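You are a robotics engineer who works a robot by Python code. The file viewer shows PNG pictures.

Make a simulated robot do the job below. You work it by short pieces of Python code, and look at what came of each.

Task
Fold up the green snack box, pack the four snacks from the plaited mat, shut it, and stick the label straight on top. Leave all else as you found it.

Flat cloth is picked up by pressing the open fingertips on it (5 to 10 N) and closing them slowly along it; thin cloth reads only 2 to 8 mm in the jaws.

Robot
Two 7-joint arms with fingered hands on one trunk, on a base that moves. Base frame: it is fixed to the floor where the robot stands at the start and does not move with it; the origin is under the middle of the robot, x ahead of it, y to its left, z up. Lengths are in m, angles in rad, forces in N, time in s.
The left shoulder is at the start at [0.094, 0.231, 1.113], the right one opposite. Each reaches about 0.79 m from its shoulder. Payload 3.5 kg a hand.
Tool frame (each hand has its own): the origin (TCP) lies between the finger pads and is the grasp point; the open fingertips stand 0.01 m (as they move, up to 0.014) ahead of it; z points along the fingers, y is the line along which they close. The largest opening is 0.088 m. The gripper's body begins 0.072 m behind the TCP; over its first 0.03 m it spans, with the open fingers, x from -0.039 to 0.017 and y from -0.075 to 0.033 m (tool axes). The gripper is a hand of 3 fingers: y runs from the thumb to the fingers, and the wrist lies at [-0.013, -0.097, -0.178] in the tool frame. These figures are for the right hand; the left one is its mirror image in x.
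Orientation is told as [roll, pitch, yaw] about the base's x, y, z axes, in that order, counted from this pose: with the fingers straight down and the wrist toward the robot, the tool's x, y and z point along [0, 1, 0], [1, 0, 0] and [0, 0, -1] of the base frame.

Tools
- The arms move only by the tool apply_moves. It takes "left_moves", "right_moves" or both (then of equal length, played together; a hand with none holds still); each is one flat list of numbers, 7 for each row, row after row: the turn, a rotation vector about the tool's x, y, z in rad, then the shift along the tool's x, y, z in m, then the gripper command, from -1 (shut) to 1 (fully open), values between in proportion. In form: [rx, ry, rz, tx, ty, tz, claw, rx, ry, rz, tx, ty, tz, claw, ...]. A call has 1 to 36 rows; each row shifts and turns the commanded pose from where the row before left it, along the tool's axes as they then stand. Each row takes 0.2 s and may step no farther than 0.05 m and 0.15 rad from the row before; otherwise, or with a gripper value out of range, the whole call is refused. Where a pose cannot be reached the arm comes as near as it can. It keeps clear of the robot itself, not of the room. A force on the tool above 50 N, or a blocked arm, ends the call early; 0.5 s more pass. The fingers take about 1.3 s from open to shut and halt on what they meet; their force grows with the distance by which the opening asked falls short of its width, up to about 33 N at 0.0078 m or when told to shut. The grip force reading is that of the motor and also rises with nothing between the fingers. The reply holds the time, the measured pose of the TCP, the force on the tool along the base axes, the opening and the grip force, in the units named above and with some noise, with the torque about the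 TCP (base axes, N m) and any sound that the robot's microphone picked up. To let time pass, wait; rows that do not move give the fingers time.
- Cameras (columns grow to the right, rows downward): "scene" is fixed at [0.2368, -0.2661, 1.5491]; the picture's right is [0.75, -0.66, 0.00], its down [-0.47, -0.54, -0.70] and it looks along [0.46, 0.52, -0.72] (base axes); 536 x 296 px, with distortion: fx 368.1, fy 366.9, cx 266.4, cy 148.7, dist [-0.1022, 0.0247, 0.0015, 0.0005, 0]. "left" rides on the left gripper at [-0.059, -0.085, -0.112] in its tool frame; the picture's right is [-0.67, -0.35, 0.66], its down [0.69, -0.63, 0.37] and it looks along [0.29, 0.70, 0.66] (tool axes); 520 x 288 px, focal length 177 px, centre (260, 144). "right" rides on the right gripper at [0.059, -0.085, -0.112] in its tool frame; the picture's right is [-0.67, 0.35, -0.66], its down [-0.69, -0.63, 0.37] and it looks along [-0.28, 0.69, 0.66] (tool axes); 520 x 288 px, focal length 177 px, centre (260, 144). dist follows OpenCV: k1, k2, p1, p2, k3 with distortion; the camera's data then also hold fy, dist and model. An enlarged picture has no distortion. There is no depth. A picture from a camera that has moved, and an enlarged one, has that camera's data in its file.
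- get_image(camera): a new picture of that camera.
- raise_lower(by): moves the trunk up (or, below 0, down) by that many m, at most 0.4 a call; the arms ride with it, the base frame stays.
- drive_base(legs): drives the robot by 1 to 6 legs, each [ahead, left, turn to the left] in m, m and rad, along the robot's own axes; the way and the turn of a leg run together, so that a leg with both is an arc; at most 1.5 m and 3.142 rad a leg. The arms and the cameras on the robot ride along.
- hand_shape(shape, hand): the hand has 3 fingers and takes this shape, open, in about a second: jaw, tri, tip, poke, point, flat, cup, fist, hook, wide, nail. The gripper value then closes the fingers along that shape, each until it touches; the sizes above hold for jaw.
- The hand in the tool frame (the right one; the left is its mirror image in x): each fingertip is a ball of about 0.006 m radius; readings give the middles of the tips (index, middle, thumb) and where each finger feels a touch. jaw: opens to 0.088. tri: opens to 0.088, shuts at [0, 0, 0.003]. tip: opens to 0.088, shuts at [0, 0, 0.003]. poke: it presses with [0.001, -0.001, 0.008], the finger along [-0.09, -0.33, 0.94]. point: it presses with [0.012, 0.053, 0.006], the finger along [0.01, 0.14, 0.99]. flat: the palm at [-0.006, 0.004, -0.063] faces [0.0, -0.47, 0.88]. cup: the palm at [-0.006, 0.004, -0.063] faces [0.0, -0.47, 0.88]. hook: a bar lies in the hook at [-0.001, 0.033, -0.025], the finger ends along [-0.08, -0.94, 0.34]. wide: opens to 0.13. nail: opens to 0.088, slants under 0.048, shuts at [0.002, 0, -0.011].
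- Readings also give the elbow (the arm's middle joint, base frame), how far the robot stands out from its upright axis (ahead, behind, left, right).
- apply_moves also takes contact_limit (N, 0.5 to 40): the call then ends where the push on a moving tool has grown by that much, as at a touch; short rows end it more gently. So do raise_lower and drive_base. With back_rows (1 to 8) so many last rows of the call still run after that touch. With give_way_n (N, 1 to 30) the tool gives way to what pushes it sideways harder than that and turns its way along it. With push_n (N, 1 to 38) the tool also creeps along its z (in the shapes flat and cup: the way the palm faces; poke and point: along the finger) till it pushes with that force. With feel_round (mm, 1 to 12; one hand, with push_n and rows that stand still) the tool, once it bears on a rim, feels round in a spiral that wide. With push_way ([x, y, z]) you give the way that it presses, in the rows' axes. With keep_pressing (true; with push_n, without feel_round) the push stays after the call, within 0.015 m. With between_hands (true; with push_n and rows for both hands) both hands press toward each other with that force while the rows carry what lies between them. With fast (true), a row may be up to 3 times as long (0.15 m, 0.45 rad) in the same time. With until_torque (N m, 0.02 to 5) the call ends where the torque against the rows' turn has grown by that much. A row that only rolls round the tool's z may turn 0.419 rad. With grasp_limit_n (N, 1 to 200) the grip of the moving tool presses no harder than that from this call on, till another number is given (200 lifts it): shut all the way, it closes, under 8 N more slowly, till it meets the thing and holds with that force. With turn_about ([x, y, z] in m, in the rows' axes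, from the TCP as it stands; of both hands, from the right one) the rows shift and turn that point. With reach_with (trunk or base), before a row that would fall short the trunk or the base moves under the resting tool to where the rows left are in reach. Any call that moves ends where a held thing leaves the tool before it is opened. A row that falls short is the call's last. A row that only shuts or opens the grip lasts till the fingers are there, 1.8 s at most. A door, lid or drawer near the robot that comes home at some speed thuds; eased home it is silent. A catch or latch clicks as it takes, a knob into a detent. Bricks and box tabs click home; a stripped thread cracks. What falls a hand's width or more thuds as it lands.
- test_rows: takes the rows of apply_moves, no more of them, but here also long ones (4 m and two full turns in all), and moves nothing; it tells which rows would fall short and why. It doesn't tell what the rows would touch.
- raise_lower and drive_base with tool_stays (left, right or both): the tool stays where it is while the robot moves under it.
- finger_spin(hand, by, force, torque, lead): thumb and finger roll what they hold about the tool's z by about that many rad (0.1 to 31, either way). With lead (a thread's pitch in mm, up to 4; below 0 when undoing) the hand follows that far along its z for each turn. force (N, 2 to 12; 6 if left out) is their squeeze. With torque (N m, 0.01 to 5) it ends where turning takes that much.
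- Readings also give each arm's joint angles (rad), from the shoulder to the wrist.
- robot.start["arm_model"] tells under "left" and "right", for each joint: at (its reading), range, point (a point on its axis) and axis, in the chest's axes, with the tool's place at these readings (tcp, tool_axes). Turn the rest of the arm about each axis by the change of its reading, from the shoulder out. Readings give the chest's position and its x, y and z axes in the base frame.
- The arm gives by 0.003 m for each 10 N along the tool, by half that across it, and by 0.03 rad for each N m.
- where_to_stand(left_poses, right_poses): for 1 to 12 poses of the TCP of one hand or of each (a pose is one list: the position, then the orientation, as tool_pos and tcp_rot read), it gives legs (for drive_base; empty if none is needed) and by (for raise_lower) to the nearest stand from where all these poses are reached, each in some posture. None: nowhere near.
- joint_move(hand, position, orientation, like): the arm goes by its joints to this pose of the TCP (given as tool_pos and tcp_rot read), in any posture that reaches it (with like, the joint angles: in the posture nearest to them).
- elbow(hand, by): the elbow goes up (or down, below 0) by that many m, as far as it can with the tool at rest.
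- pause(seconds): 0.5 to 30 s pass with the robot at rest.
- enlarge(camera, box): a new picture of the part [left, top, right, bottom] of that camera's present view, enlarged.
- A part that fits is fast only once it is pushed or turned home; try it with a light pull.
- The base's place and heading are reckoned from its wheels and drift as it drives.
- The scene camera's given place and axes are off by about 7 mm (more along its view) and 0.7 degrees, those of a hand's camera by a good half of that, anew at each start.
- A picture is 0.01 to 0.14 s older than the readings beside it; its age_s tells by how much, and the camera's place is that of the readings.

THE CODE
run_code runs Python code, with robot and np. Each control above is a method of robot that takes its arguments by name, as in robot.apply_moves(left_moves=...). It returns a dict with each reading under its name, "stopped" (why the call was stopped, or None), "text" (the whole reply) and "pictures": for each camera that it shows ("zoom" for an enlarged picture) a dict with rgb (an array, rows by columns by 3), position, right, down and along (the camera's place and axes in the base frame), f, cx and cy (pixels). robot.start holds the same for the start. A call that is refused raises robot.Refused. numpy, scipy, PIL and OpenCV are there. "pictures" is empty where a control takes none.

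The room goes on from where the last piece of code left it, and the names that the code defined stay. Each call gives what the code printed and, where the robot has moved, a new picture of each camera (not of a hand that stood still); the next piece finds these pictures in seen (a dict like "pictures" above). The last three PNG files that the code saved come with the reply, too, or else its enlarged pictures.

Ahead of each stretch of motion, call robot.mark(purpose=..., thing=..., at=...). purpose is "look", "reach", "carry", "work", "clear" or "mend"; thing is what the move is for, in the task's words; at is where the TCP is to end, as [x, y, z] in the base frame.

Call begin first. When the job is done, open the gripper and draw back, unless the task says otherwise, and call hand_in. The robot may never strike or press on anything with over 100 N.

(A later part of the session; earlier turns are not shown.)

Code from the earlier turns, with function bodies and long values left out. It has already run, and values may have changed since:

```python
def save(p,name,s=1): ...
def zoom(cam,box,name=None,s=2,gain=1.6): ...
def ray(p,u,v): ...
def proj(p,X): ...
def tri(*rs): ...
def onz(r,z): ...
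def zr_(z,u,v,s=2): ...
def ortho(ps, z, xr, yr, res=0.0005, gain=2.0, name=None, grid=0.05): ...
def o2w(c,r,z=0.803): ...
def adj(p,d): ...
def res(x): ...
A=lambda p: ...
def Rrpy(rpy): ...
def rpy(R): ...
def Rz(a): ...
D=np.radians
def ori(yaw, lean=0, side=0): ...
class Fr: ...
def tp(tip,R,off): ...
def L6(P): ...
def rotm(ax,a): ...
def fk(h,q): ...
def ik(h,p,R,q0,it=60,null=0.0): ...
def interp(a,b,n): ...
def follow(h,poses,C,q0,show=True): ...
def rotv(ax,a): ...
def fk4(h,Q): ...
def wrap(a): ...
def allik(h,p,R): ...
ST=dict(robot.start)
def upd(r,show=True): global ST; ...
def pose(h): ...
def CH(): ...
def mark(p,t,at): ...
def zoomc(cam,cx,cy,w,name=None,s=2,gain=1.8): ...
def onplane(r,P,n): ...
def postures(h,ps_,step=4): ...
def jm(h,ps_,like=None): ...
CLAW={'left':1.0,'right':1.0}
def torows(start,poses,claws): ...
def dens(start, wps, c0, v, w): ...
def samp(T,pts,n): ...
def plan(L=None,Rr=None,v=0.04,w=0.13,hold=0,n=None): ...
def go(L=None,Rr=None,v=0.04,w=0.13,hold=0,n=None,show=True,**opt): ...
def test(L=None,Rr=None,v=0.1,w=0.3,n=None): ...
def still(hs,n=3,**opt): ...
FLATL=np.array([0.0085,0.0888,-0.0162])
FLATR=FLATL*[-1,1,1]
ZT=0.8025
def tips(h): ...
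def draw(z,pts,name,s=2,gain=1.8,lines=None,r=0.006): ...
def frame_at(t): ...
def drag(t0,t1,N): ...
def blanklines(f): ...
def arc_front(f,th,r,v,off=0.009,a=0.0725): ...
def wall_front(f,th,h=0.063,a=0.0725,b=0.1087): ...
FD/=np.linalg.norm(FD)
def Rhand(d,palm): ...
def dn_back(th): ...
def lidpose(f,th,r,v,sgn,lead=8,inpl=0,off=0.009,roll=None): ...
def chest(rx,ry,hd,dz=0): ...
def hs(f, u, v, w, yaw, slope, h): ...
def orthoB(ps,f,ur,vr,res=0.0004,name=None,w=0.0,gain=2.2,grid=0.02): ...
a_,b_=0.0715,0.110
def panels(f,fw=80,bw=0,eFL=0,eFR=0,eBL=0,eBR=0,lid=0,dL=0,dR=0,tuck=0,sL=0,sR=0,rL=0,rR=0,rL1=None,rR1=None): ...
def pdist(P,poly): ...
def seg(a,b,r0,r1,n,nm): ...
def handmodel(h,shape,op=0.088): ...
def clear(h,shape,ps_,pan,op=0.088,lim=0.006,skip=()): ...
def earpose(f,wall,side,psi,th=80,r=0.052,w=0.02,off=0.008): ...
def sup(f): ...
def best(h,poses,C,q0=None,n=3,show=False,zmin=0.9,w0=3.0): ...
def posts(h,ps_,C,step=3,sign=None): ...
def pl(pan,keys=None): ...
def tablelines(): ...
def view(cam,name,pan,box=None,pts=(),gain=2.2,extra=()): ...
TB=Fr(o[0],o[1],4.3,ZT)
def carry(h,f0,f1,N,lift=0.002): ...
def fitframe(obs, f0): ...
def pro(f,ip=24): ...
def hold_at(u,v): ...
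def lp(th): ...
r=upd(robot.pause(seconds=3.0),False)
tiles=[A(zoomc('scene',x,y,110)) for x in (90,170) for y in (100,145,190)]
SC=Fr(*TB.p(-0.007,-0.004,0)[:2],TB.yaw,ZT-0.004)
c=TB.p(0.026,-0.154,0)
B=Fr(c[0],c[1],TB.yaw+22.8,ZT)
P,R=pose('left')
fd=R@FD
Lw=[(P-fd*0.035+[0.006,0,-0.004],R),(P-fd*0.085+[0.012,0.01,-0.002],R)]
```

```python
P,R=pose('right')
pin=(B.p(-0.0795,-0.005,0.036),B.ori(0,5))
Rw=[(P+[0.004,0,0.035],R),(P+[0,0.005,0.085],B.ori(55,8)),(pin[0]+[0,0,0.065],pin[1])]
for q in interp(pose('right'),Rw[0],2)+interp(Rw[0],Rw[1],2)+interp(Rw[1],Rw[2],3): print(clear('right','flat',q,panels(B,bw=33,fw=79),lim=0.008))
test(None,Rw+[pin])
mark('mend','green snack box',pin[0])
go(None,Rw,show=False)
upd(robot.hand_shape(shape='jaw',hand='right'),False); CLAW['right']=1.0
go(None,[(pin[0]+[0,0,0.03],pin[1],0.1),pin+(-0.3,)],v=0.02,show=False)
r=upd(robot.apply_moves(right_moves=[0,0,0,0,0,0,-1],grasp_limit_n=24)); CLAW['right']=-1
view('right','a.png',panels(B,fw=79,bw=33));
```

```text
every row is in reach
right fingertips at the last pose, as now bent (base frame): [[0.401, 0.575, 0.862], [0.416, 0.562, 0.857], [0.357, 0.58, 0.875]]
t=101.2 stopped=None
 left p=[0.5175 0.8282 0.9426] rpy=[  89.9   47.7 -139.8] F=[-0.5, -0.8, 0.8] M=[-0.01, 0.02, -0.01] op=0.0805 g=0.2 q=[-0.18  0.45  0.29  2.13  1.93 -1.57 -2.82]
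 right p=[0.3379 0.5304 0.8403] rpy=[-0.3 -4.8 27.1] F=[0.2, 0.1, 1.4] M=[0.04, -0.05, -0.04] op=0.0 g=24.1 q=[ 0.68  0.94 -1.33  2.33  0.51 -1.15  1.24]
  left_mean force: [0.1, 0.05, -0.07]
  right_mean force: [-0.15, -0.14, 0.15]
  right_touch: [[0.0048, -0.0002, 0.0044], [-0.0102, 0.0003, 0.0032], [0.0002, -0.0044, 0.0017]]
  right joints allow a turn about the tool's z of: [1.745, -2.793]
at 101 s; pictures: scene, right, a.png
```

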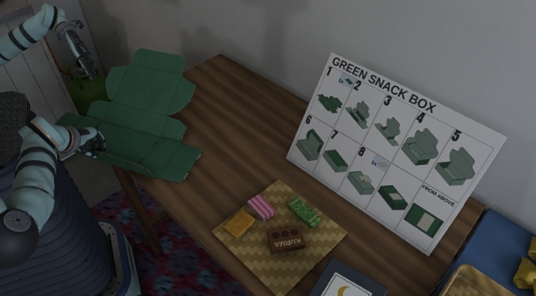

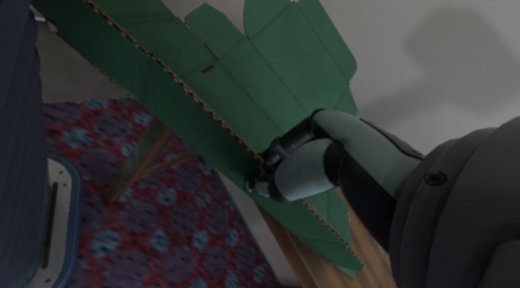

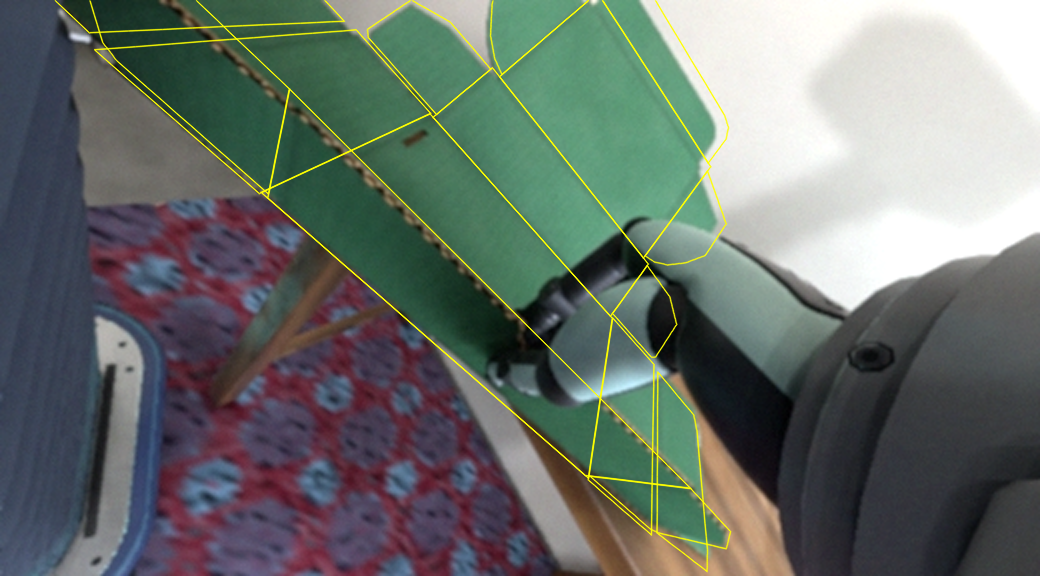

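```python
c=TB.p(0.074,-0.17,0); B5=Fr(c[0],c[1],-3.5,ZT)
W=carry('right',B,B5,12)
W=[(p,Rz(D(-6*min(1,(i+1)/4)))@R) for i,(p,R) in enumerate(W)]
kw={'right_moves':torows(pose('right'),W,[-1]*12)}
print(robot.test_rows(**kw)['text'])
mark('mend','green snack box',W[-1][0])
upd(robot.apply_moves(**kw))
zR=view('right','a.png',panels(B5,fw=79,bw=31),extra=tablelines())
def scf(f): return Fr(*(f.o+[-0.007,-0.004,0])[:2],f.yaw,ZT-0.004)
view('scene','b.png',panels(scf(B5),fw=79,bw=31),(145,125,220));
```

```text
every row is in reach
right fingertips at the last pose, as now bent (base frame): [[0.379, 0.561, 0.836], [0.378, 0.547, 0.837], [0.369, 0.557, 0.837]]
t=104.4 stopped=None
 left p=[0.5173 0.8286 0.9426] rpy=[  90.    47.7 -139.8] F=[-0.2, 0.2, -0.3] M=[-0.02, -0.01, 0.02] op=0.0805 g=0.0 q=[-0.18  0.45  0.29  2.13  1.93 -1.57 -2.82]
 right p=[0.3747 0.5577 0.8402] rpy=[-0.1 -4.6 -9.7] F=[-1.5, -0.8, 3.1] M=[0.0, 0.0, 0.02] op=0.0 g=24.0 q=[ 0.48  0.49 -1.13  2.2   0.52 -1.94  1.81]
  right_touch: [[0.0045, -0.0013, 0.0028], [-0.0125, 0.0023, 0.0045], [-0.0019, -0.0036, 0.002]]
  right joints allow a turn about the tool's z of: [0.873, -1.571]
at 104 s; pictures: scene, right, a.png, b.png
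```

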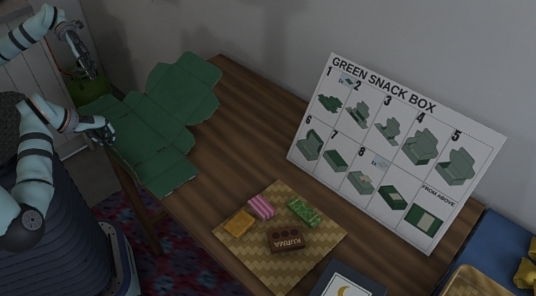

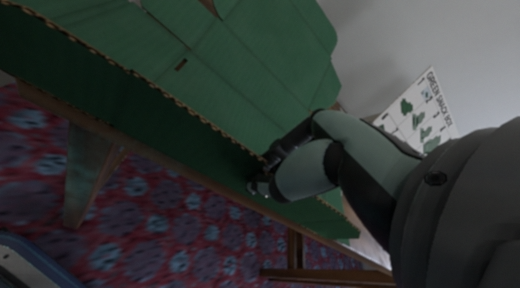

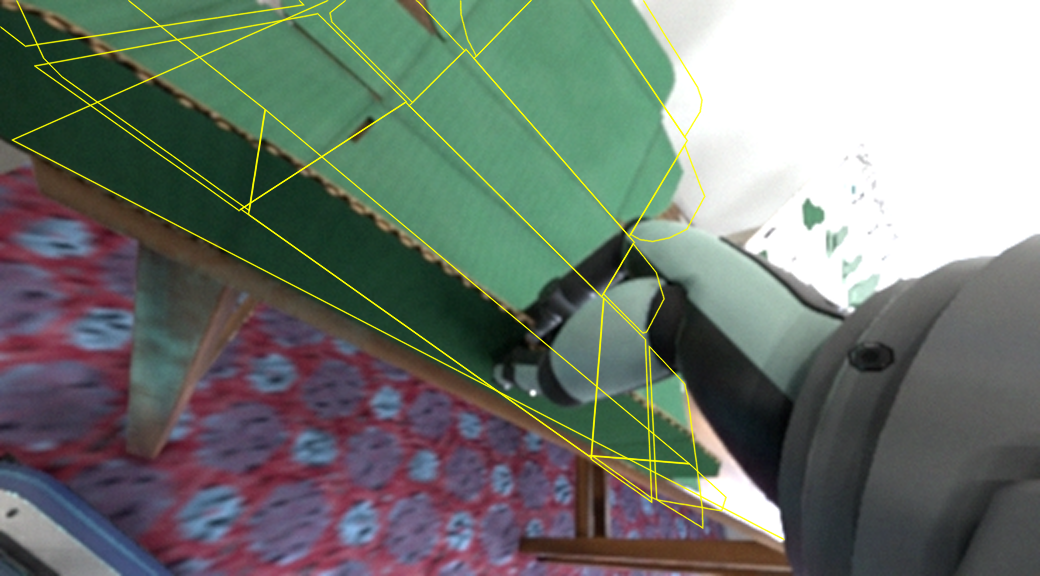

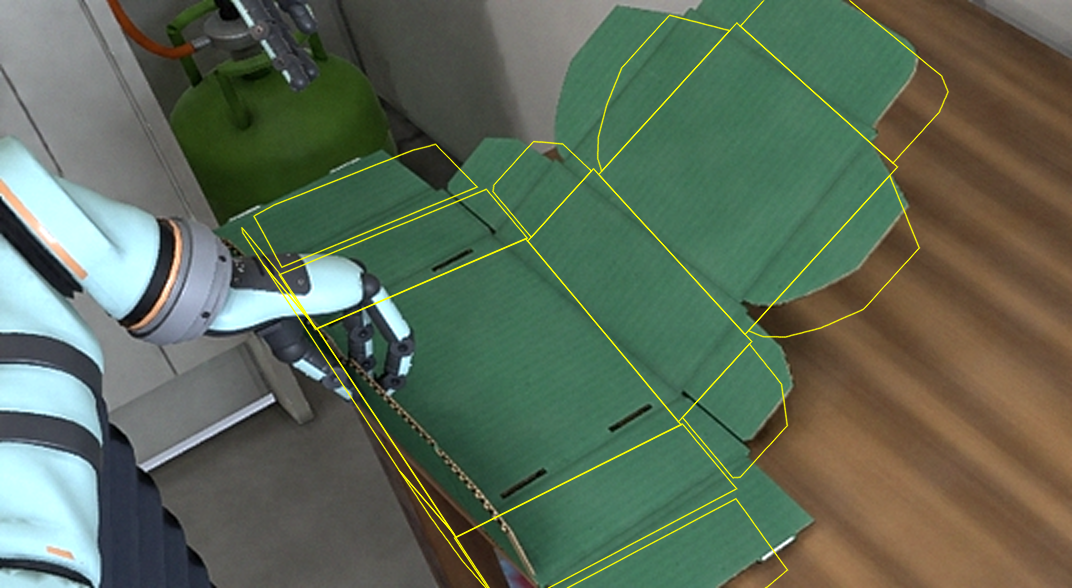

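```python
P,R=pose('right'); mark('mend','green snack box',P)
go(None,[(P+[0,0,0.002],Rz(D(-2))@R),(P+[0.001,0,0.002],Rz(D(-8))@R)],w=0.04)
zR=view('right','a.png',panels(B5,fw=79,bw=31),extra=tablelines())
zS=view('scene','b.png',panels(scf(B5),fw=79,bw=31),(145,135,220));
```

```text
t=105.7 stopped=None
 left p=[0.5169 0.8288 0.9434] rpy=[  90.    47.7 -139.8] F=[-0.5, -0.9, 0.5] M=[0.0, -0.01, 0.01] op=0.0805 g=0.1 q=[-0.18  0.45  0.29  2.13  1.93 -1.57 -2.82]
 right p=[0.377  0.5562 0.8408] rpy=[ -0.2  -4.8 -17.6] F=[-1.3, -0.7, 0.3] M=[0.04, -0.03, 0.02] op=0.0 g=24.1 q=[ 0.42  0.4  -1.08  2.16  0.49 -2.08  1.89]
  right_touch: [[0.0039, -0.0024, 0.0025], [-0.0137, 0.0019, 0.0037], [-0.0022, -0.004, 0.0019]]
  right joints allow a turn about the tool's z of: [0.698, -1.745]
at 106 s; pictures: scene, right, a.png, b.png
```

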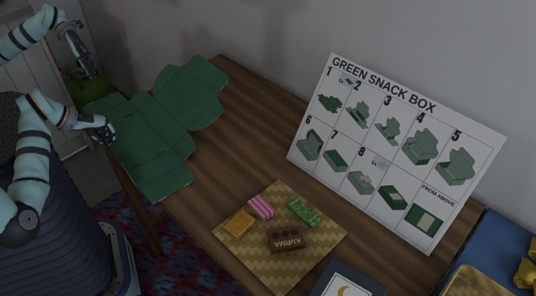

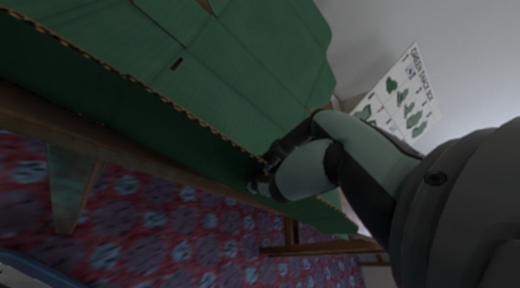

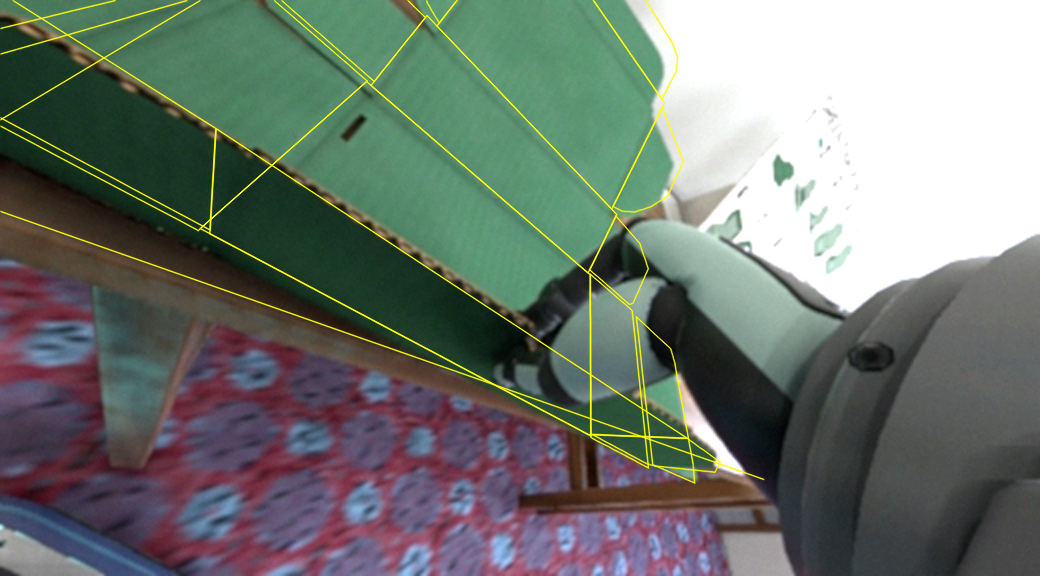

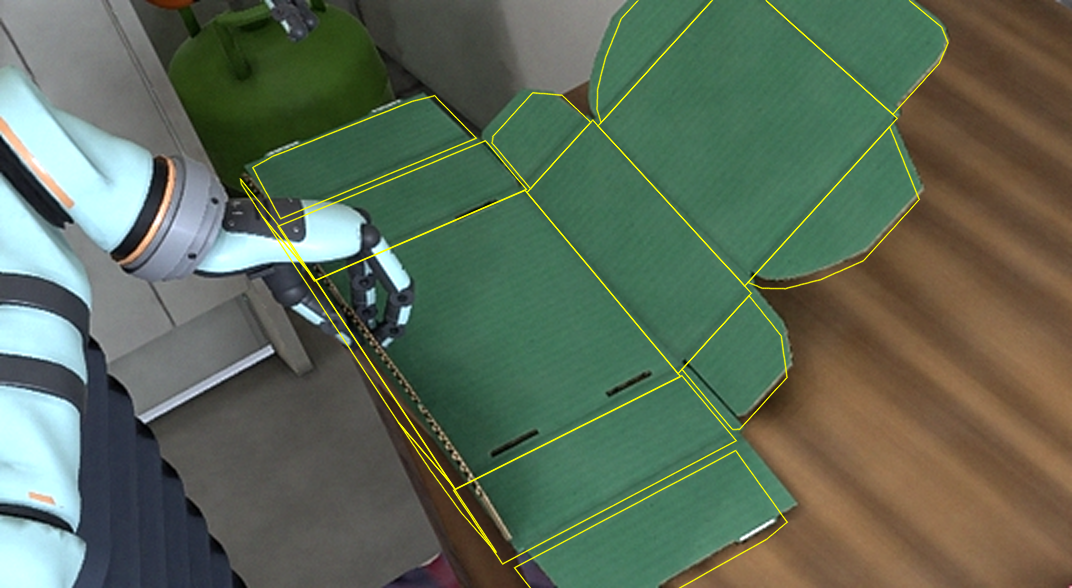

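```python
P,R=pose('right'); mark('mend','green snack box',P)
go(None,[(P+[-0.005,0,0.0005],Rz(D(-4))@R)],w=0.04,show=False)
P,R=pose('right')
B=Fr(B5.o[0]-0.004,B5.o[1]-0.003,-5.5,ZT)
hold0=tp(B.p(-0.018,-0.04,0.045),B.ori(90,12),FLATR)
mark('reach','green snack box',hold0[0])
Rw=[(P,R,-0.55),(P+[0,0,0.012],R,-0.3),(P+[0.003,-0.003,0.047],Rz(D(5))@R,-0.2),(B.p(-0.035,-0.08,0.085),B.ori(50,10),0.2),(hold0[0]+[0.01,0,0.01],hold0[1],0.8)]
go(None,Rw,show=False)
upd(robot.hand_shape(shape='flat',hand='right')); CLAW['right']=1.0
zR=view('right','a.png',panels(B,fw=79,bw=31),extra=tablelines()); zL=view('left','b.png',panels(B,fw=79,bw=31),extra=tablelines())
```

```text
t=112.1 stopped=None
 left p=[0.5172 0.8291 0.9417] rpy=[  89.8   47.9 -139.8] F=[-0.3, -0.2, 0.5] M=[-0.01, 0.01, -0.03] op=0.0805 g=0.1 q=[-0.18  0.45  0.29  2.13  1.93 -1.57 -2.82]
 right p=[0.4188 0.4338 0.8214] rpy=[  0.1 -12.1  84.2] F=[-0.4, 0.7, -0.5] M=[0.02, 0.02, -0.01] op=0.0809 g=0.1 q=[ 0.92  0.93 -1.26  1.49  2.47 -1.04 -1.27]
at 112 s; pictures: scene, right, a.png, b.png
```

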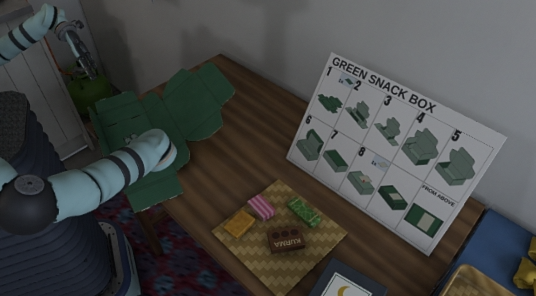

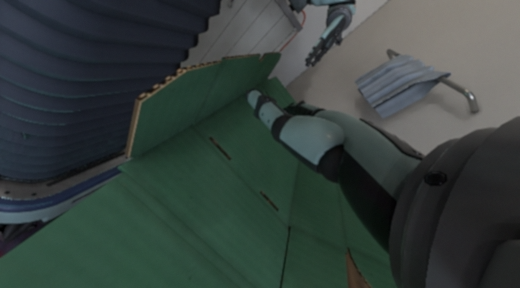

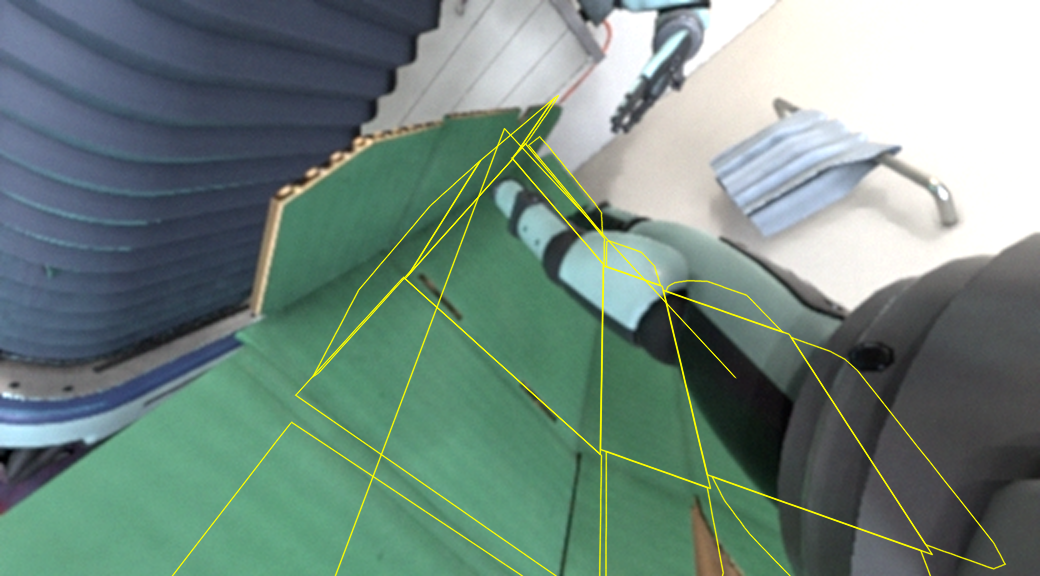

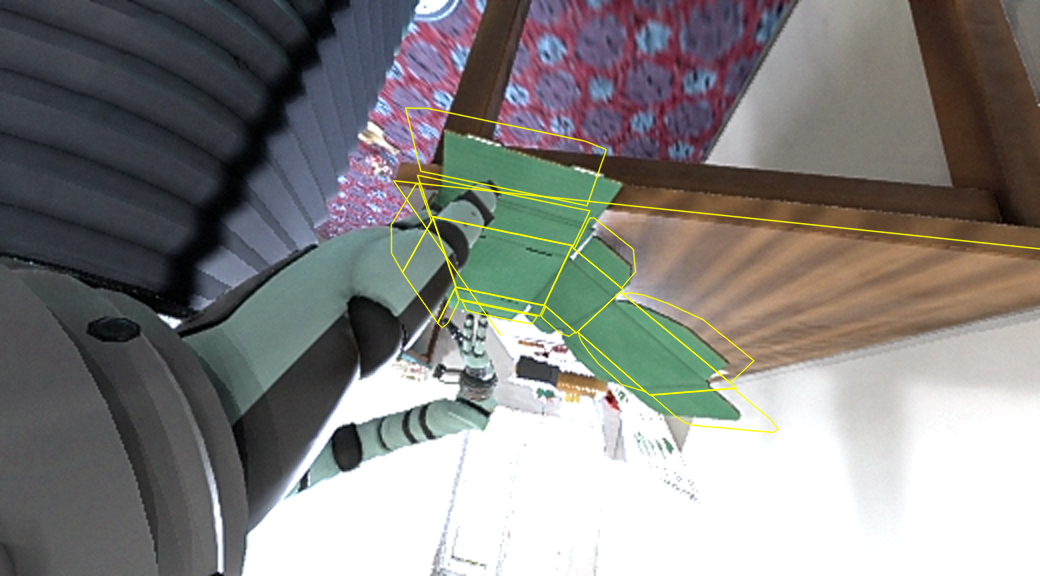

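```python
B=fitframe([(zR,(441,297),(-0.0375,-0.1037,0)),(zR,(538,402),(0.0375,-0.1037,0)),(zR,(579,454),(0.0735,-0.108,0)),(zR,(237,338),(-0.0725,-0.177,0))],B)
def report(B):
    print(TB.inv(B.o), B.yaw-TB.yaw)
    for nm,p in(('FL',(-a_,b_,0)),('FR',(-a_,-b_,0)),('R flap front',(-0.0725,-0.176,0)),('R flap end',(-0.065,-0.247,0)),('L end F',(-0.065,0.247,0)),('L end B',(0.065,0.247,0))): print(nm,TB.inv(B.p(p)))
report(B)
view('right','a.png',panels(B,fw=79,bw=31),extra=tablelines()); view('scene','b.png',panels(scf(B),fw=79,bw=31),(155,135,220));
```

```text
fit [  0.4428   0.5492 -11.5258] [ 1.5  0.5 -1.8 -0.4 -3.  -0.5  3.2  0.4]
[ 0.062  -0.1775  0.    ] -15.825776048109038
FL [ 0.0232 -0.0522  0.    ]
FR [-0.0368 -0.2638  0.    ]
R flap front [-0.0557 -0.327   0.    ]
R flap end [-0.0679 -0.3974  0.    ]
L end F [0.0668 0.0779 0.    ]
L end B [0.1919 0.0424 0.    ]
at 112 s; pictures: a.png, b.png
```

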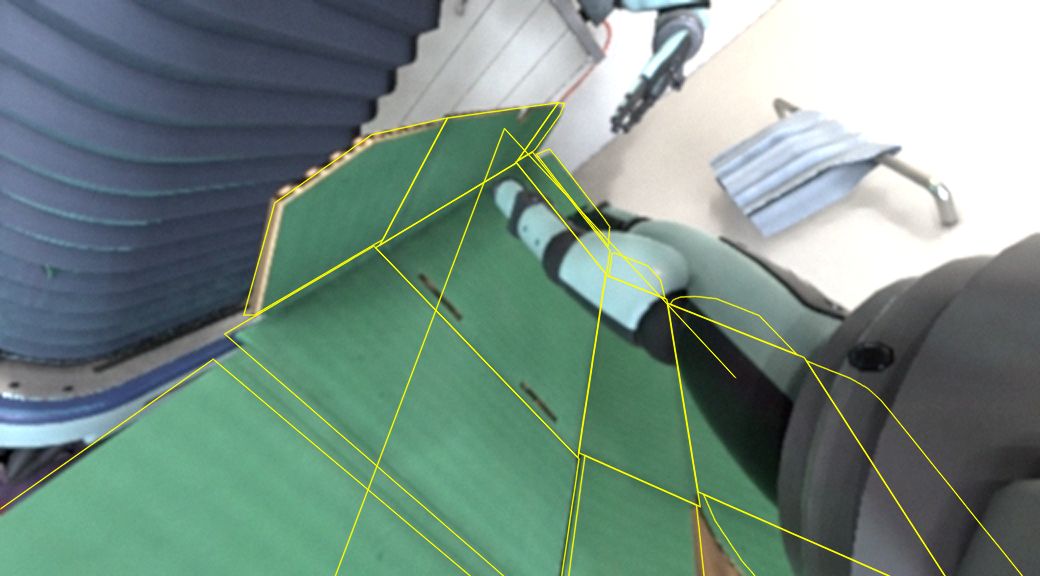

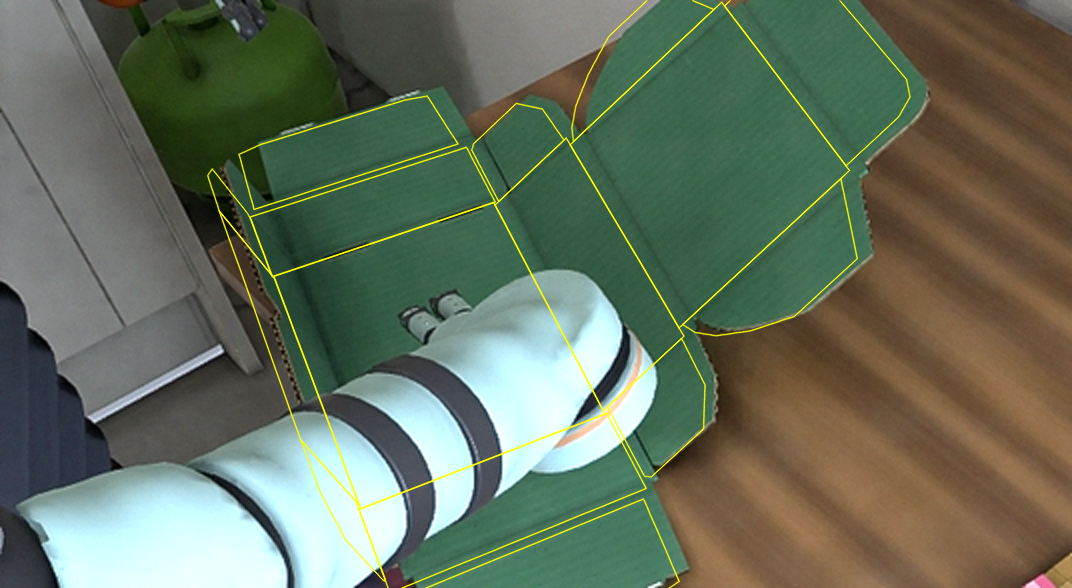

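```python
def scf(f): return Fr(f.o[0],f.o[1],f.yaw,ZT-0.004)
B=Fr(0.4435,0.5495,-11.3,ZT)
def lp(th,v=0.05): return lidpose(B,th,0.052,v,-1,32+(th-110)*0.1,-18,0.009,106+(th-110)*0.6)
PP=[(31,lidpose(B,31,0.135,0.21,-1,-12,10,0.0,50)),(31,lidpose(B,31,0.135,0.18,-1,-3,10,0.022,45)),(31,lidpose(B,31,0.135,0.10,-1,3,10,0.020,45)),(36,lidpose(B,36,0.13,0.085,-1,10,8,0.009,50)),(60,lidpose(B,60,0.095,0.07,-1,22,-3,0.009,68)),(82,lidpose(B,82,0.056,0.055,-1,29,-15,0.009,86)),(95,lp(95)),(110,lp(110)),(125,lp(125)),(138,lp(138))]
def chk(h,shape,seq,panf,lim=0.007,op=0.088,skip=()):
    prev=(seq[0][0],pose(h))
    for th,ps_ in seq:
        for k,q in enumerate(interp(prev[1],ps_,2)):
            t=np.array(prev[0])+(np.array(th)-np.array(prev[0]))*(k+1)/2; print(t,clear(h,shape,q,panf(t),lim=lim,op=op,skip=skip))
        prev=(th,ps_[:2])
chk('left','flat',PP,lambda t:panels(B,bw=t,fw=79))
test([p for _,p in PP]); best('left',[pose('left')]+[p for _,p in PP],CH(),ST['left_joint angles'],show=True,n=2)
for u,v in((-0.018,-0.03),(-0.02,-0.04)): print(clear('right','flat',tp(B.p(u,v,0.003),B.ori(90,14),FLATR),panels(B,bw=138,lid=3,fw=79),lim=0.012,skip=('base','outerR','innerR')))
```

```text
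31.0 
31.0 
31.0 
31.0 thumb-table:6
31.0 thumb-table:-8
31.0 thumb-table:-15 palm-table:1
33.5 thumb-table:-11 cuff-table:-2 palm-table:2 mid-dustL:6 mid-lid:6 midtip-lid:6
36.0 cuff-table:-12 thumb-table:-8 midtip-lid:0 mid-lid:1 mid-dustL:2 palm-table:5 cam-table:7
48.0 cam-table:-8 cuff-table:-2 midtip-lid:2 thumb-table:3 mid-lid:3 mid-dustL:7
60.0 cam-table:-22 midtip-lid:1 mid-lid:3
71.0 cam-table:-22 midtip-lid:4 mid-lid:6
82.0 cam-table:-10 midtip-back:2 mid-back:4 midtip-lid:5 mid-lid:6
88.5 midtip-back:2 mid-back:4 midtip-lid:7 mid-lid:7
95.0 midtip-back:2 mid-back:5
102.5 midtip-back:2 mid-back:5
110.0 midtip-back:2 mid-back:5
117.5 midtip-back:2 mid-back:5
125.0 midtip-back:3 mid-back:6
131.5 midtip-back:2 mid-back:6
138.0 midtip-back:3 mid-back:6
left hand would fall short: row 6, 7, 8, 9, 10 (row 6: the arm is stretched; short by 0.087 m and 0.175 rad; another posture of the arm reaches the last pose; with reach_with the robot looks for a place from which the rows are in reach)
left fingertips at the last pose, as now bent (base frame): [[0.508, 0.603, 0.838], [0.492, 0.59, 0.846], [0.541, 0.633, 0.844]]
unreachable 1.5
palm-dustR:-2 idx-table:-1 cuff-dustR:-1 midtip-table:-0 mid-table:2 thumb-front:6 thumb-earFR:9 palm-lid:10 mid-dustR:12
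idx-table:-1 midtip-table:-0 palm-dustR:1 mid-table:2 thumb-front:4 thumb-earFR:6 cuff-dustR:9
at 112 s; pictures: scene
```

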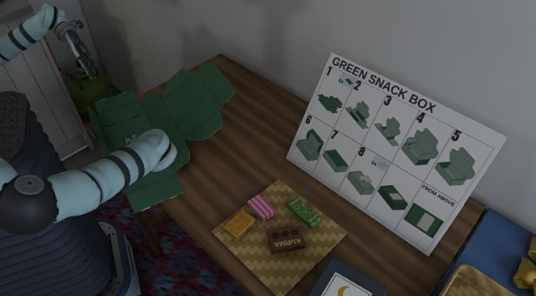

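```python
def dists(h,shape,ps_,pan,op=0.088):
    P,r,nm=handmodel(h,shape,op); Pw=ps_[0]+P@ps_[1].T
    ds={k:pdist(Pw,v)-r-0.0015 for k,v in pan.items()}
    T=TB.inv(Pw); dd=np.stack([np.maximum(0,-T[:,0]),np.maximum(0,T[:,1]),np.maximum(0,T[:,2]+0.003)],1)
    ds['table']=np.where(np.linalg.norm(dd,axis=1)>0,np.linalg.norm(dd,axis=1),T[:,2]+0.003)-r
    return ds,np.array(nm)
def wristd(h,ps_):
    C=CH(); sg=1 if h=='left' else -1
    return np.linalg.norm(ps_[0]+ps_[1]@[0.013*sg,-0.097,-0.178]-C[0]-C[1]@[0.0527,0.231*sg,0.03])
from scipy.optimize import minimize
def opt_lid(th,x0,vt,rt=0.09):
    pan={k:v for k,v in panels(B,bw=th,fw=79).items() if k in('lid','dustL','back','earBL','outerL','innerL','earFL')}
    def mk(x): return lidpose(B,th,x[0]/1000,x[1]/1000,-1,x[2],x[3],0.0085,x[4])
    def f(x):
        p=mk(x); ds,nm=dists('left','flat',p,pan); c=0
        for k,d in ds.items():
            need=np.where(np.isin(nm,['mid','midtip']),-0.001,0.006) if k in('lid','dustL','back') else 0.012
            c+=(np.maximum(0,need-d)**2).sum()*1e6
        c+=max(0,wristd('left',p)-0.555)**2*1e6
        return c+0.02*(x[0]-rt*1000)**2+0.02*(x[1]-vt*1000)**2+0.003*((x[2:]-x0[2:])**2).sum()
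    s=minimize(f,x0,method='Powell',options={'xtol':0.3,'ftol':1e-2}); return s.x,s.fun,mk(s.x)
x0=np.array([110,125,-15,20,35.]); PP=[]
for th,vt,rt in((31,0.125,0.11),(45,0.11,0.105),(60,0.09,0.1),(75,0.08,0.09),(90,0.07,0.085),(105,0.07,0.085),(120,0.07,0.085),(138,0.07,0.085)):
    x0,fv,p=opt_lid(th,x0,vt,rt); PP.append((th,p,x0.copy())); print(th,np.round(x0),round(fv,1),round(wristd('left',p),3),clear('left','flat',p,panels(B,bw=th,fw=79),lim=0.005))
    x0=x0+[0,0,3,0,12]
```

```text
31 [107. 136. -16.  11.  46.] 7.4 0.553 mid-dustL:-3 midtip-dustL:-0
45 [103. 133. -11.  13.  64.] 11.8 0.555 mid-dustL:-2 midtip-dustL:0
60 [ 91. 113.  -6.   5.  87.] 16.2 0.555 mid-dustL:-3 midtip-dustL:1
75 [90. 80.  1.  1. 98.] 0.1 0.555 mid-dustL:-1 mid-lid:0 midtip-lid:1
90 [ 85.  70.   4.   1. 110.] 0.0 0.544 mid-lid:1 midtip-lid:1 mid-dustL:2
105 [ 85.  70.   7.   1. 122.] 0.0 0.53 mid-lid:2 midtip-lid:2 mid-dustL:4
120 [ 85.  70.  10.   1. 134.] 0.0 0.513 midtip-lid:2 mid-lid:2
138 [ 85.  70.  13.   1. 146.] 0.0 0.491 midtip-lid:2 mid-lid:3
at 112 s; pictures: none, as the robot has not moved
```

```python
KP=np.array([[31,107,136,-16,13,46],[45,103,128,-12,15,62],[60,95,105,-5,10,80],[75,90,82,2,4,90],[90,85,70,10,0,97],[105,83,70,17,-5,103],[120,82,70,23,-10,110],[138,82,70,28,-14,118],[155,82,70,30,-14,124]])
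def lp(th,off=0.0085,dv=0):
    k=[np.interp(th,KP[:,0],KP[:,i]) for i in range(1,6)]
    return lidpose(B,th,k[0]/1000,k[1]/1000+dv,-1,k[2],k[3],off,k[4])
PP=[(31,lp(31,0.0,0.07)),(31,lp(31,0.022,0.035)),(31,lp(31,0.02,0.0))]+[(t,lp(t)) for t in(35,45,60,75,90,105,120,138)]
chk('left','flat',PP,lambda t:panels(B,bw=t,fw=79))
print([round(wristd('left',p),3) for _,p in PP])
test([p for _,p in PP]+[lp(150)]); best('left',[pose('left')]+[p for _,p in PP]+[lp(150)],CH(),ST['left_joint angles'],show=True,n=2);
```

```text
31.0 
31.0 
31.0 
31.0 thumb-table:1
31.0 thumb-table:1
31.0 thumb-table:1
33.0 mid-dustL:2 thumb-table:5 midtip-dustL:6
35.0 mid-dustL:-3 midtip-dustL:-0
40.0 mid-dustL:-3 midtip-dustL:-0
45.0 mid-dustL:-4 midtip-dustL:0
52.5 mid-dustL:-4 midtip-dustL:-0
60.0 mid-dustL:-3 midtip-dustL:1 midtip-lid:2 mid-lid:6
67.5 mid-dustL:-3 mid-lid:-1 midtip-lid:0 midtip-dustL:2
75.0 mid-dustL:0 mid-lid:0 midtip-lid:1
82.5 mid-lid:1 midtip-lid:1 mid-dustL:2
90.0 midtip-lid:1 mid-lid:2 mid-dustL:5
97.5 midtip-lid:1 mid-lid:2 mid-dustL:7
105.0 midtip-lid:2 mid-lid:3
112.5 midtip-lid:2 mid-lid:3
120.0 midtip-lid:2 mid-lid:4
129.0 midtip-lid:2 mid-lid:4 idx-back:6 idx-lid:6
138.0 midtip-lid:2 mid-lid:5 idx-lid:5 idx-back:5
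[np.float64(0.558), np.float64(0.57), np.float64(0.563), np.float64(0.55), np.float64(0.55), np.float64(0.563), np.float64(0.566), np.float64(0.565), np.float64(0.542), np.float64(0.504), np.float64(0.451)]
every row is in reach
left fingertips at the last pose, as now bent (base frame): [[0.477, 0.63, 0.844], [0.463, 0.617, 0.852], [0.506, 0.664, 0.848]]
cost 2.1
left [-0.14  0.35  0.35  2.11  1.94 -1.71 -2.78] [0.17 1.04 0.93] 0.22
left [ 0.43  0.36  0.25  0.97  2.05 -1.47 -2.06] [0.34 0.97 0.96] 0.76
left [ 0.5   0.29  0.25  0.86  1.99 -1.41 -2.15] [0.35 0.94 0.96] 0.7
left [ 0.49  0.22  0.25  0.93  1.9  -1.36 -2.12] [0.34 0.92 0.95] 0.62
left [ 0.45  0.15  0.35  1.03  1.86 -1.43 -2.13] [0.33 0.91 0.94] 0.55
left [ 0.47  0.04  0.55  1.04  1.88 -1.58 -2.33] [0.32 0.88 0.94] 0.44
left [ 0.59 -0.03  0.75  0.93  1.93 -1.88 -2.59] [0.34 0.85 0.96] 0.37
left [ 0.65 -0.04  0.75  0.89  1.96 -2.07 -2.66] [0.35 0.84 0.97] 0.34
left [ 0.68 -0.02  0.65  0.89  2.02 -2.19 -2.68] [0.36 0.84 0.97] 0.33
left [ 0.61  0.01  0.45  1.07  2.05 -2.2  -2.62] [0.35 0.85 0.96] 0.38
left [ 0.5   0.05  0.25  1.33  1.99 -2.1  -2.6 ] [0.33 0.87 0.95] 0.41
left [ 0.36  0.03  0.15  1.62  1.79 -2.01 -2.6 ] [0.29 0.88 0.93] 0.41
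left [ 0.26 -0.03  0.15  1.75  1.67 -1.97 -2.67] [0.25 0.88 0.92] 0.33
at 112 s; pictures: scene
```

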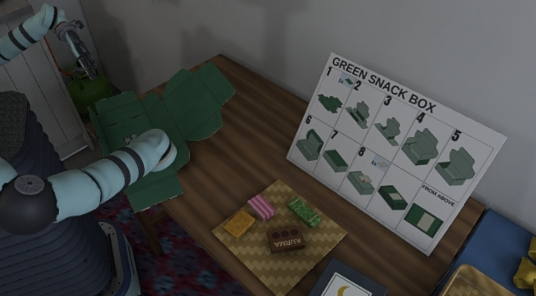

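```python
KP[0,5]=38
PP=[(31,lp(31,0.0,0.07)),(31,lp(31,0.018,0.035)),(31,lp(31,0.017,0.0))]+[(t,lp(t)) for t in(35,45,60,75,90,105)]
hold=tp(B.p(-0.019,-0.036,0.0075),B.ori(90,11),FLATR)
mark('reach','back wall of the box',PP[2][1][0])
go([p for _,p in PP[:3]],[(hold[0]+[0,0,0.015],hold[1]),hold],v=0.03,show=False)
still(['right'],10,push_n=16,push_way=[0,-0.19,0.98],keep_pressing=True)
print(B.inv(tips('right')))
mark('work','back wall of the box',PP[-1][1][0])
go([p for _,p in PP[3:]],v=0.018,w=0.1,hold=2)
print(np.array(ST['left_mean force'])@B.R,B.inv(tips('left')))
view('right','a.png',panels(B,fw=79,bw=105)); view('scene','b.png',panels(scf(B),fw=79,bw=105),(140,110,220));
```

```text
t=119.0 stopped=None
 left p=[0.6717 0.7136 0.7891] rpy=[  42.9  -26.4 -110.5] F=[0.0, -0.5, 0.1] M=[0.01, 0.0, 0.04] op=0.0805 g=0.1 q=[ 0.47  0.32  0.06  0.96  2.03 -1.26 -1.99]
 right p=[0.3934 0.4369 0.765 ] rpy=[ -0.3 -13.3  78.6] F=[-0.3, -2.5, 13.9] M=[1.21, -0.29, 0.02] op=0.0 g=0.1 q=[ 0.75  0.9  -1.23  1.47  2.38 -0.9  -1.36]
  left_mean force: [0.01, 0.1, -0.02]
  right_mean force: [-0.52, -2.17, 8.78]
  right_still pressing with: 16
  right_touch: [[0.0102, 0.0818, -0.0196], [-0.0096, 0.0918, -0.0185], None]
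  right joints allow a turn about the tool's z of: [0.524, -3.491]
[[-0.0376 -0.0449  0.0043]
 [-0.0183 -0.0349  0.0039]
 [-0.0607 -0.0841  0.0103]]
t=122.9 stopped=None
 left p=[0.6022 0.6218 0.8998] rpy=[  91.8   13.9 -160. ] F=[2.3, -0.9, -0.3] M=[-0.07, -0.01, 0.14] op=0.0805 g=0.1 q=[ 0.53  0.22  0.05  1.13  2.23 -1.84 -2.75]
 right p=[0.396  0.4376 0.7694] rpy=[ -0.7 -13.3  79. ] F=[-1.7, 2.7, 18.7] M=[1.35, -0.34, 0.16] op=0.0 g=0.1 q=[ 0.76  0.9  -1.22  1.48  2.38 -0.9  -1.35]
  left_mean force: [1.52, -1.1, -0.21]
  left_touch: [None, [0.0087, 0.0942, -0.0182], None]
  right_mean force: [-1.36, 1.73, 16.84]
  right_still pressing with: 16
  right_touch: [[0.0096, 0.0789, -0.0149], [-0.0094, 0.0882, -0.013], None]
  left joints allow a turn about the tool's z of: [0.524, -4.014]
[ 1.7061 -0.7808 -0.21  ] [[0.0664 0.0799 0.0676]
 [0.0569 0.0702 0.0839]
 [0.0882 0.1152 0.0516]]
at 123 s; pictures: scene, right, left, a.png, b.png
```

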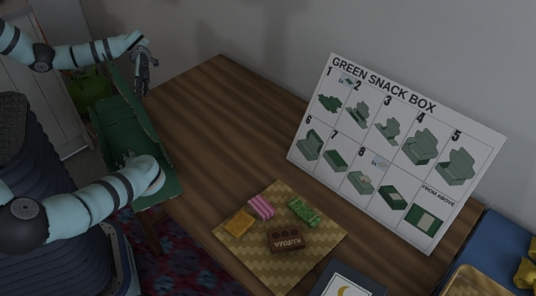

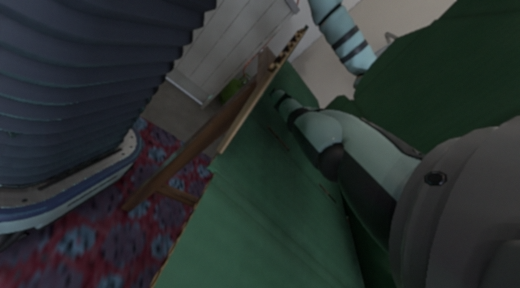

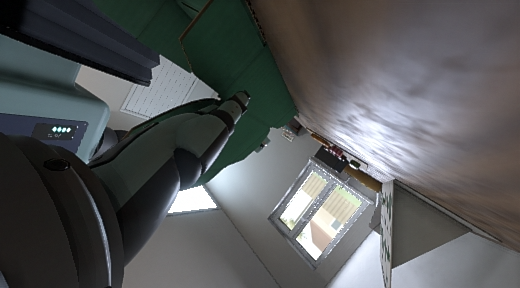

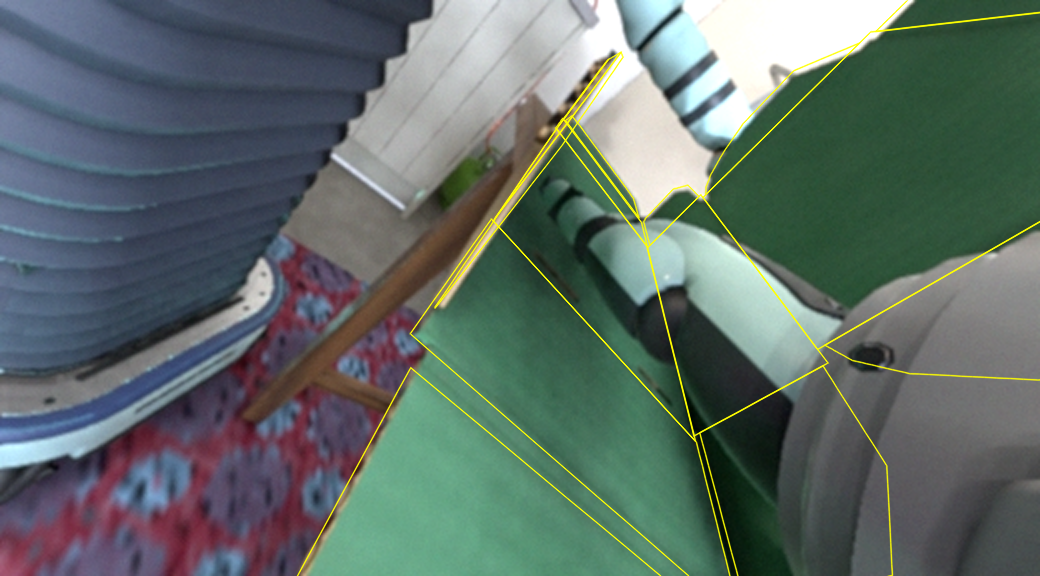

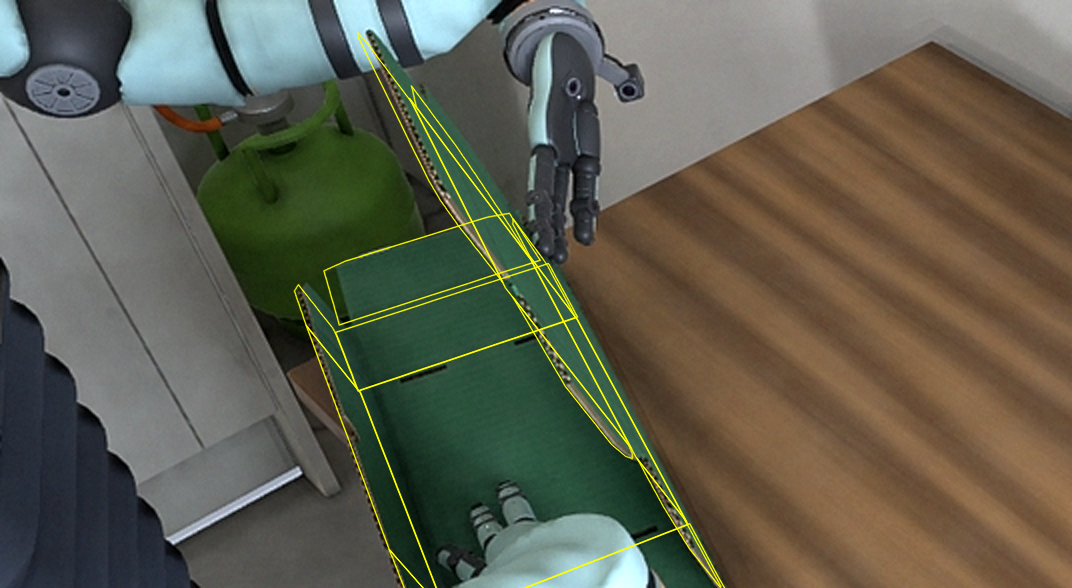

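```python
mark('work','back wall of the box',lp(140)[0])
go([lp(115),lp(124),lp(132)],v=0.014,w=0.1,show=False)
go([lp(138),lp(144),lp(150)],v=0.005,w=0.04,contact_limit=2.0)
print(B.inv(tips('left')))
r=upd(robot.pause(seconds=3.0),False); print(np.array(r['left_contact_force'])@B.R,r['left_moment'],r['right_contact_force'],B.inv(tips('left'))[1])
view('scene','a.png',panels(scf(B),fw=79,bw=138),(125,125,220)); view('left','b.png',panels(B,fw=79,bw=138));
```

```text
t=125.7 stopped=stopped in row 4 (left hand): the force on the tool changed by as much as was asked; the commanded pose now lies on the row's line, as far along as the tool got
 left p=[0.5532 0.624  0.9059] rpy=[  82.4   35.5 -162. ] F=[1.1, -0.6, 1.7] M=[-0.05, 0.06, 0.11] op=0.0002 g=0.1 q=[ 0.34  0.23 -0.05  1.65  1.83 -1.73 -2.65]
 right p=[0.3936 0.4371 0.7682] rpy=[ -0.6 -13.4  78.9] F=[-0.2, 1.1, 16.8] M=[1.32, -0.37, 0.07] op=0.0806 g=0.1 q=[ 0.75  0.9  -1.22  1.48  2.38 -0.9  -1.36]
  left_touch: [[-0.0129, 0.0872, -0.02], [0.0055, 0.0949, -0.015], None]
  right_still pressing with: 16
  right_touch: [[0.0101, 0.0788, -0.0153], [-0.0095, 0.0893, -0.0138], None]
  left joints allow a turn about the tool's z of: [5.061, -4.538]
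  stopped in row 4 (left hand): the force on the tool changed by as much as was asked; the commanded pose now lies on the row's line, as far along as the tool got
[[0.0294 0.0834 0.0513]
 [0.0167 0.069  0.0612]
 [0.0513 0.1217 0.0523]]
[1.9417 0.9999 3.6   ] [-0.06, 0.15, 0.05] [-0.8, 1.9, 15.5] [0.0177 0.069  0.0603]
at 129 s; pictures: scene, right, left, a.png, b.png
```

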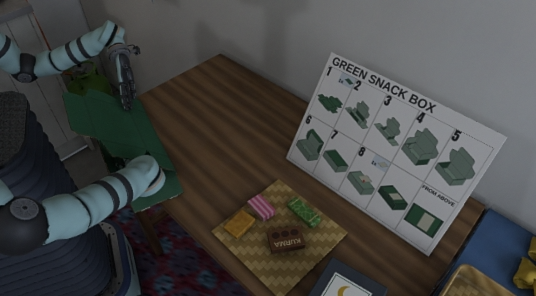

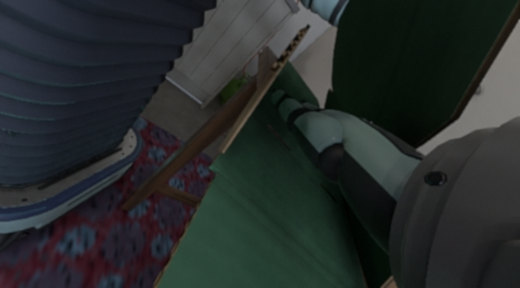

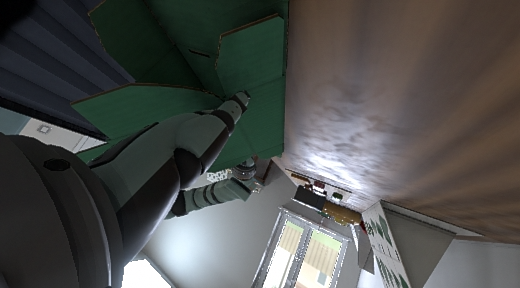

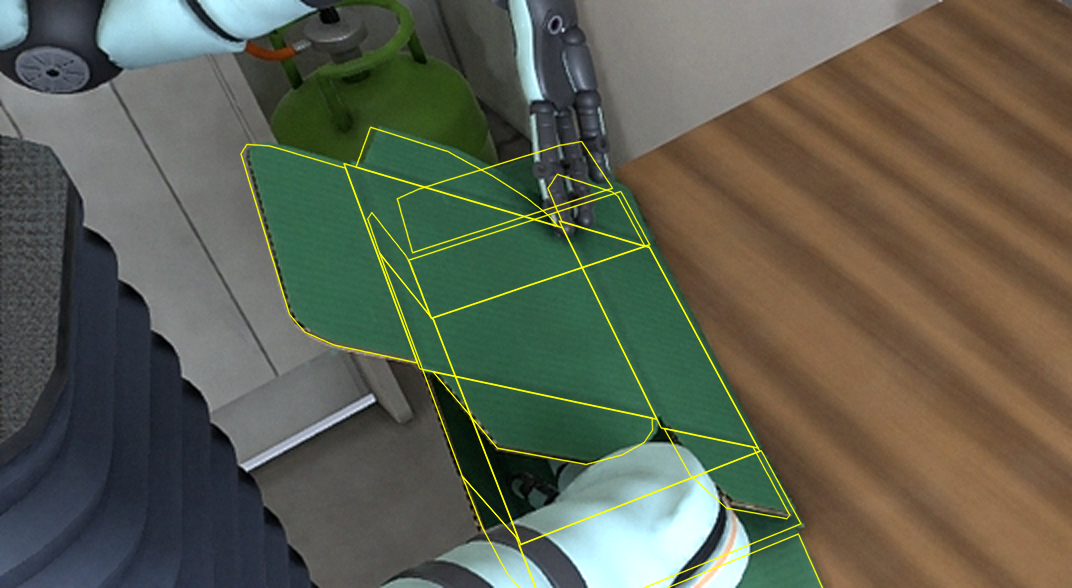

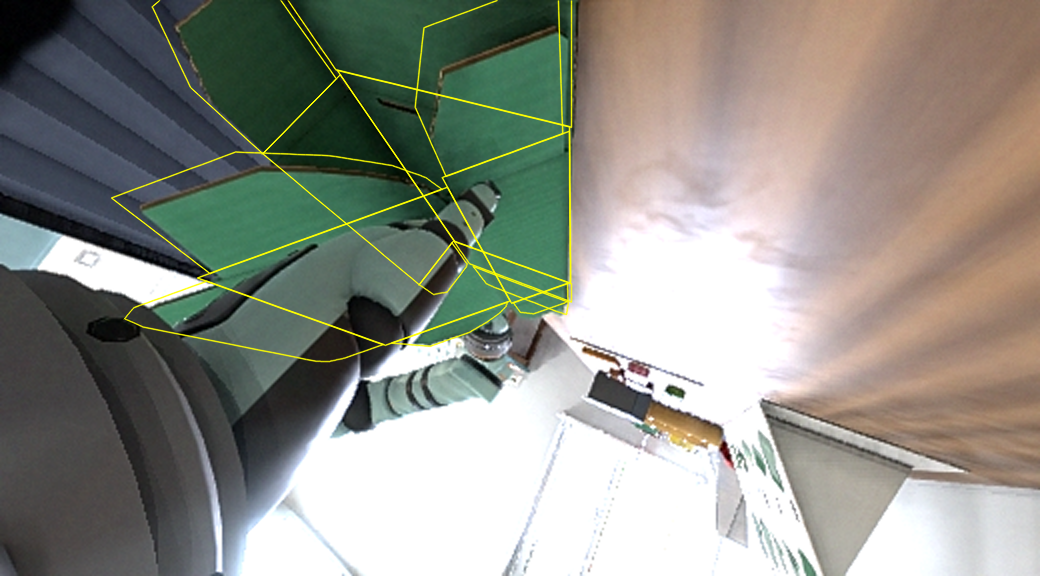

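```python
Lw=[lp(120),lp(100),lp(80),lidpose(B,66,0.092,0.10,-1,-2,5,0.0085,88),lidpose(B,64,0.095,0.20,-1,-10,8,0.0085,70)]
mark('clear','back wall of the box',Lw[-1][0])
go(Lw,v=0.03,show=False)
e0=earpose(B,'B','L',0,th=76,r=0.105,w=0.03,off=0.022)
mid=tp(B.p(0.10,0.22,0.06),B.ori(-88,10),FLATL); pre=hs(B,*e0,-88,20,'left')
for q in interp(pose('left'),mid,3)+interp(mid,pre,3): print(clear('left','flat',q,panels(B,bw=76,fw=79),lim=0.01),round(wristd('left',q),3))
test([mid,pre])
view('scene','a.png',panels(scf(B),fw=79,bw=76),(150,110,220)); view('right','b.png',panels(B,fw=79,bw=76));
```

```text
0.51
 0.492
 0.5
 0.523
 0.539
 0.54
every row is in reach
left fingertips at the last pose, as now bent (base frame): [[0.58, 0.742, 0.845], [0.585, 0.739, 0.825], [0.579, 0.769, 0.881]]
at 132 s; pictures: scene, left, a.png, b.png
```

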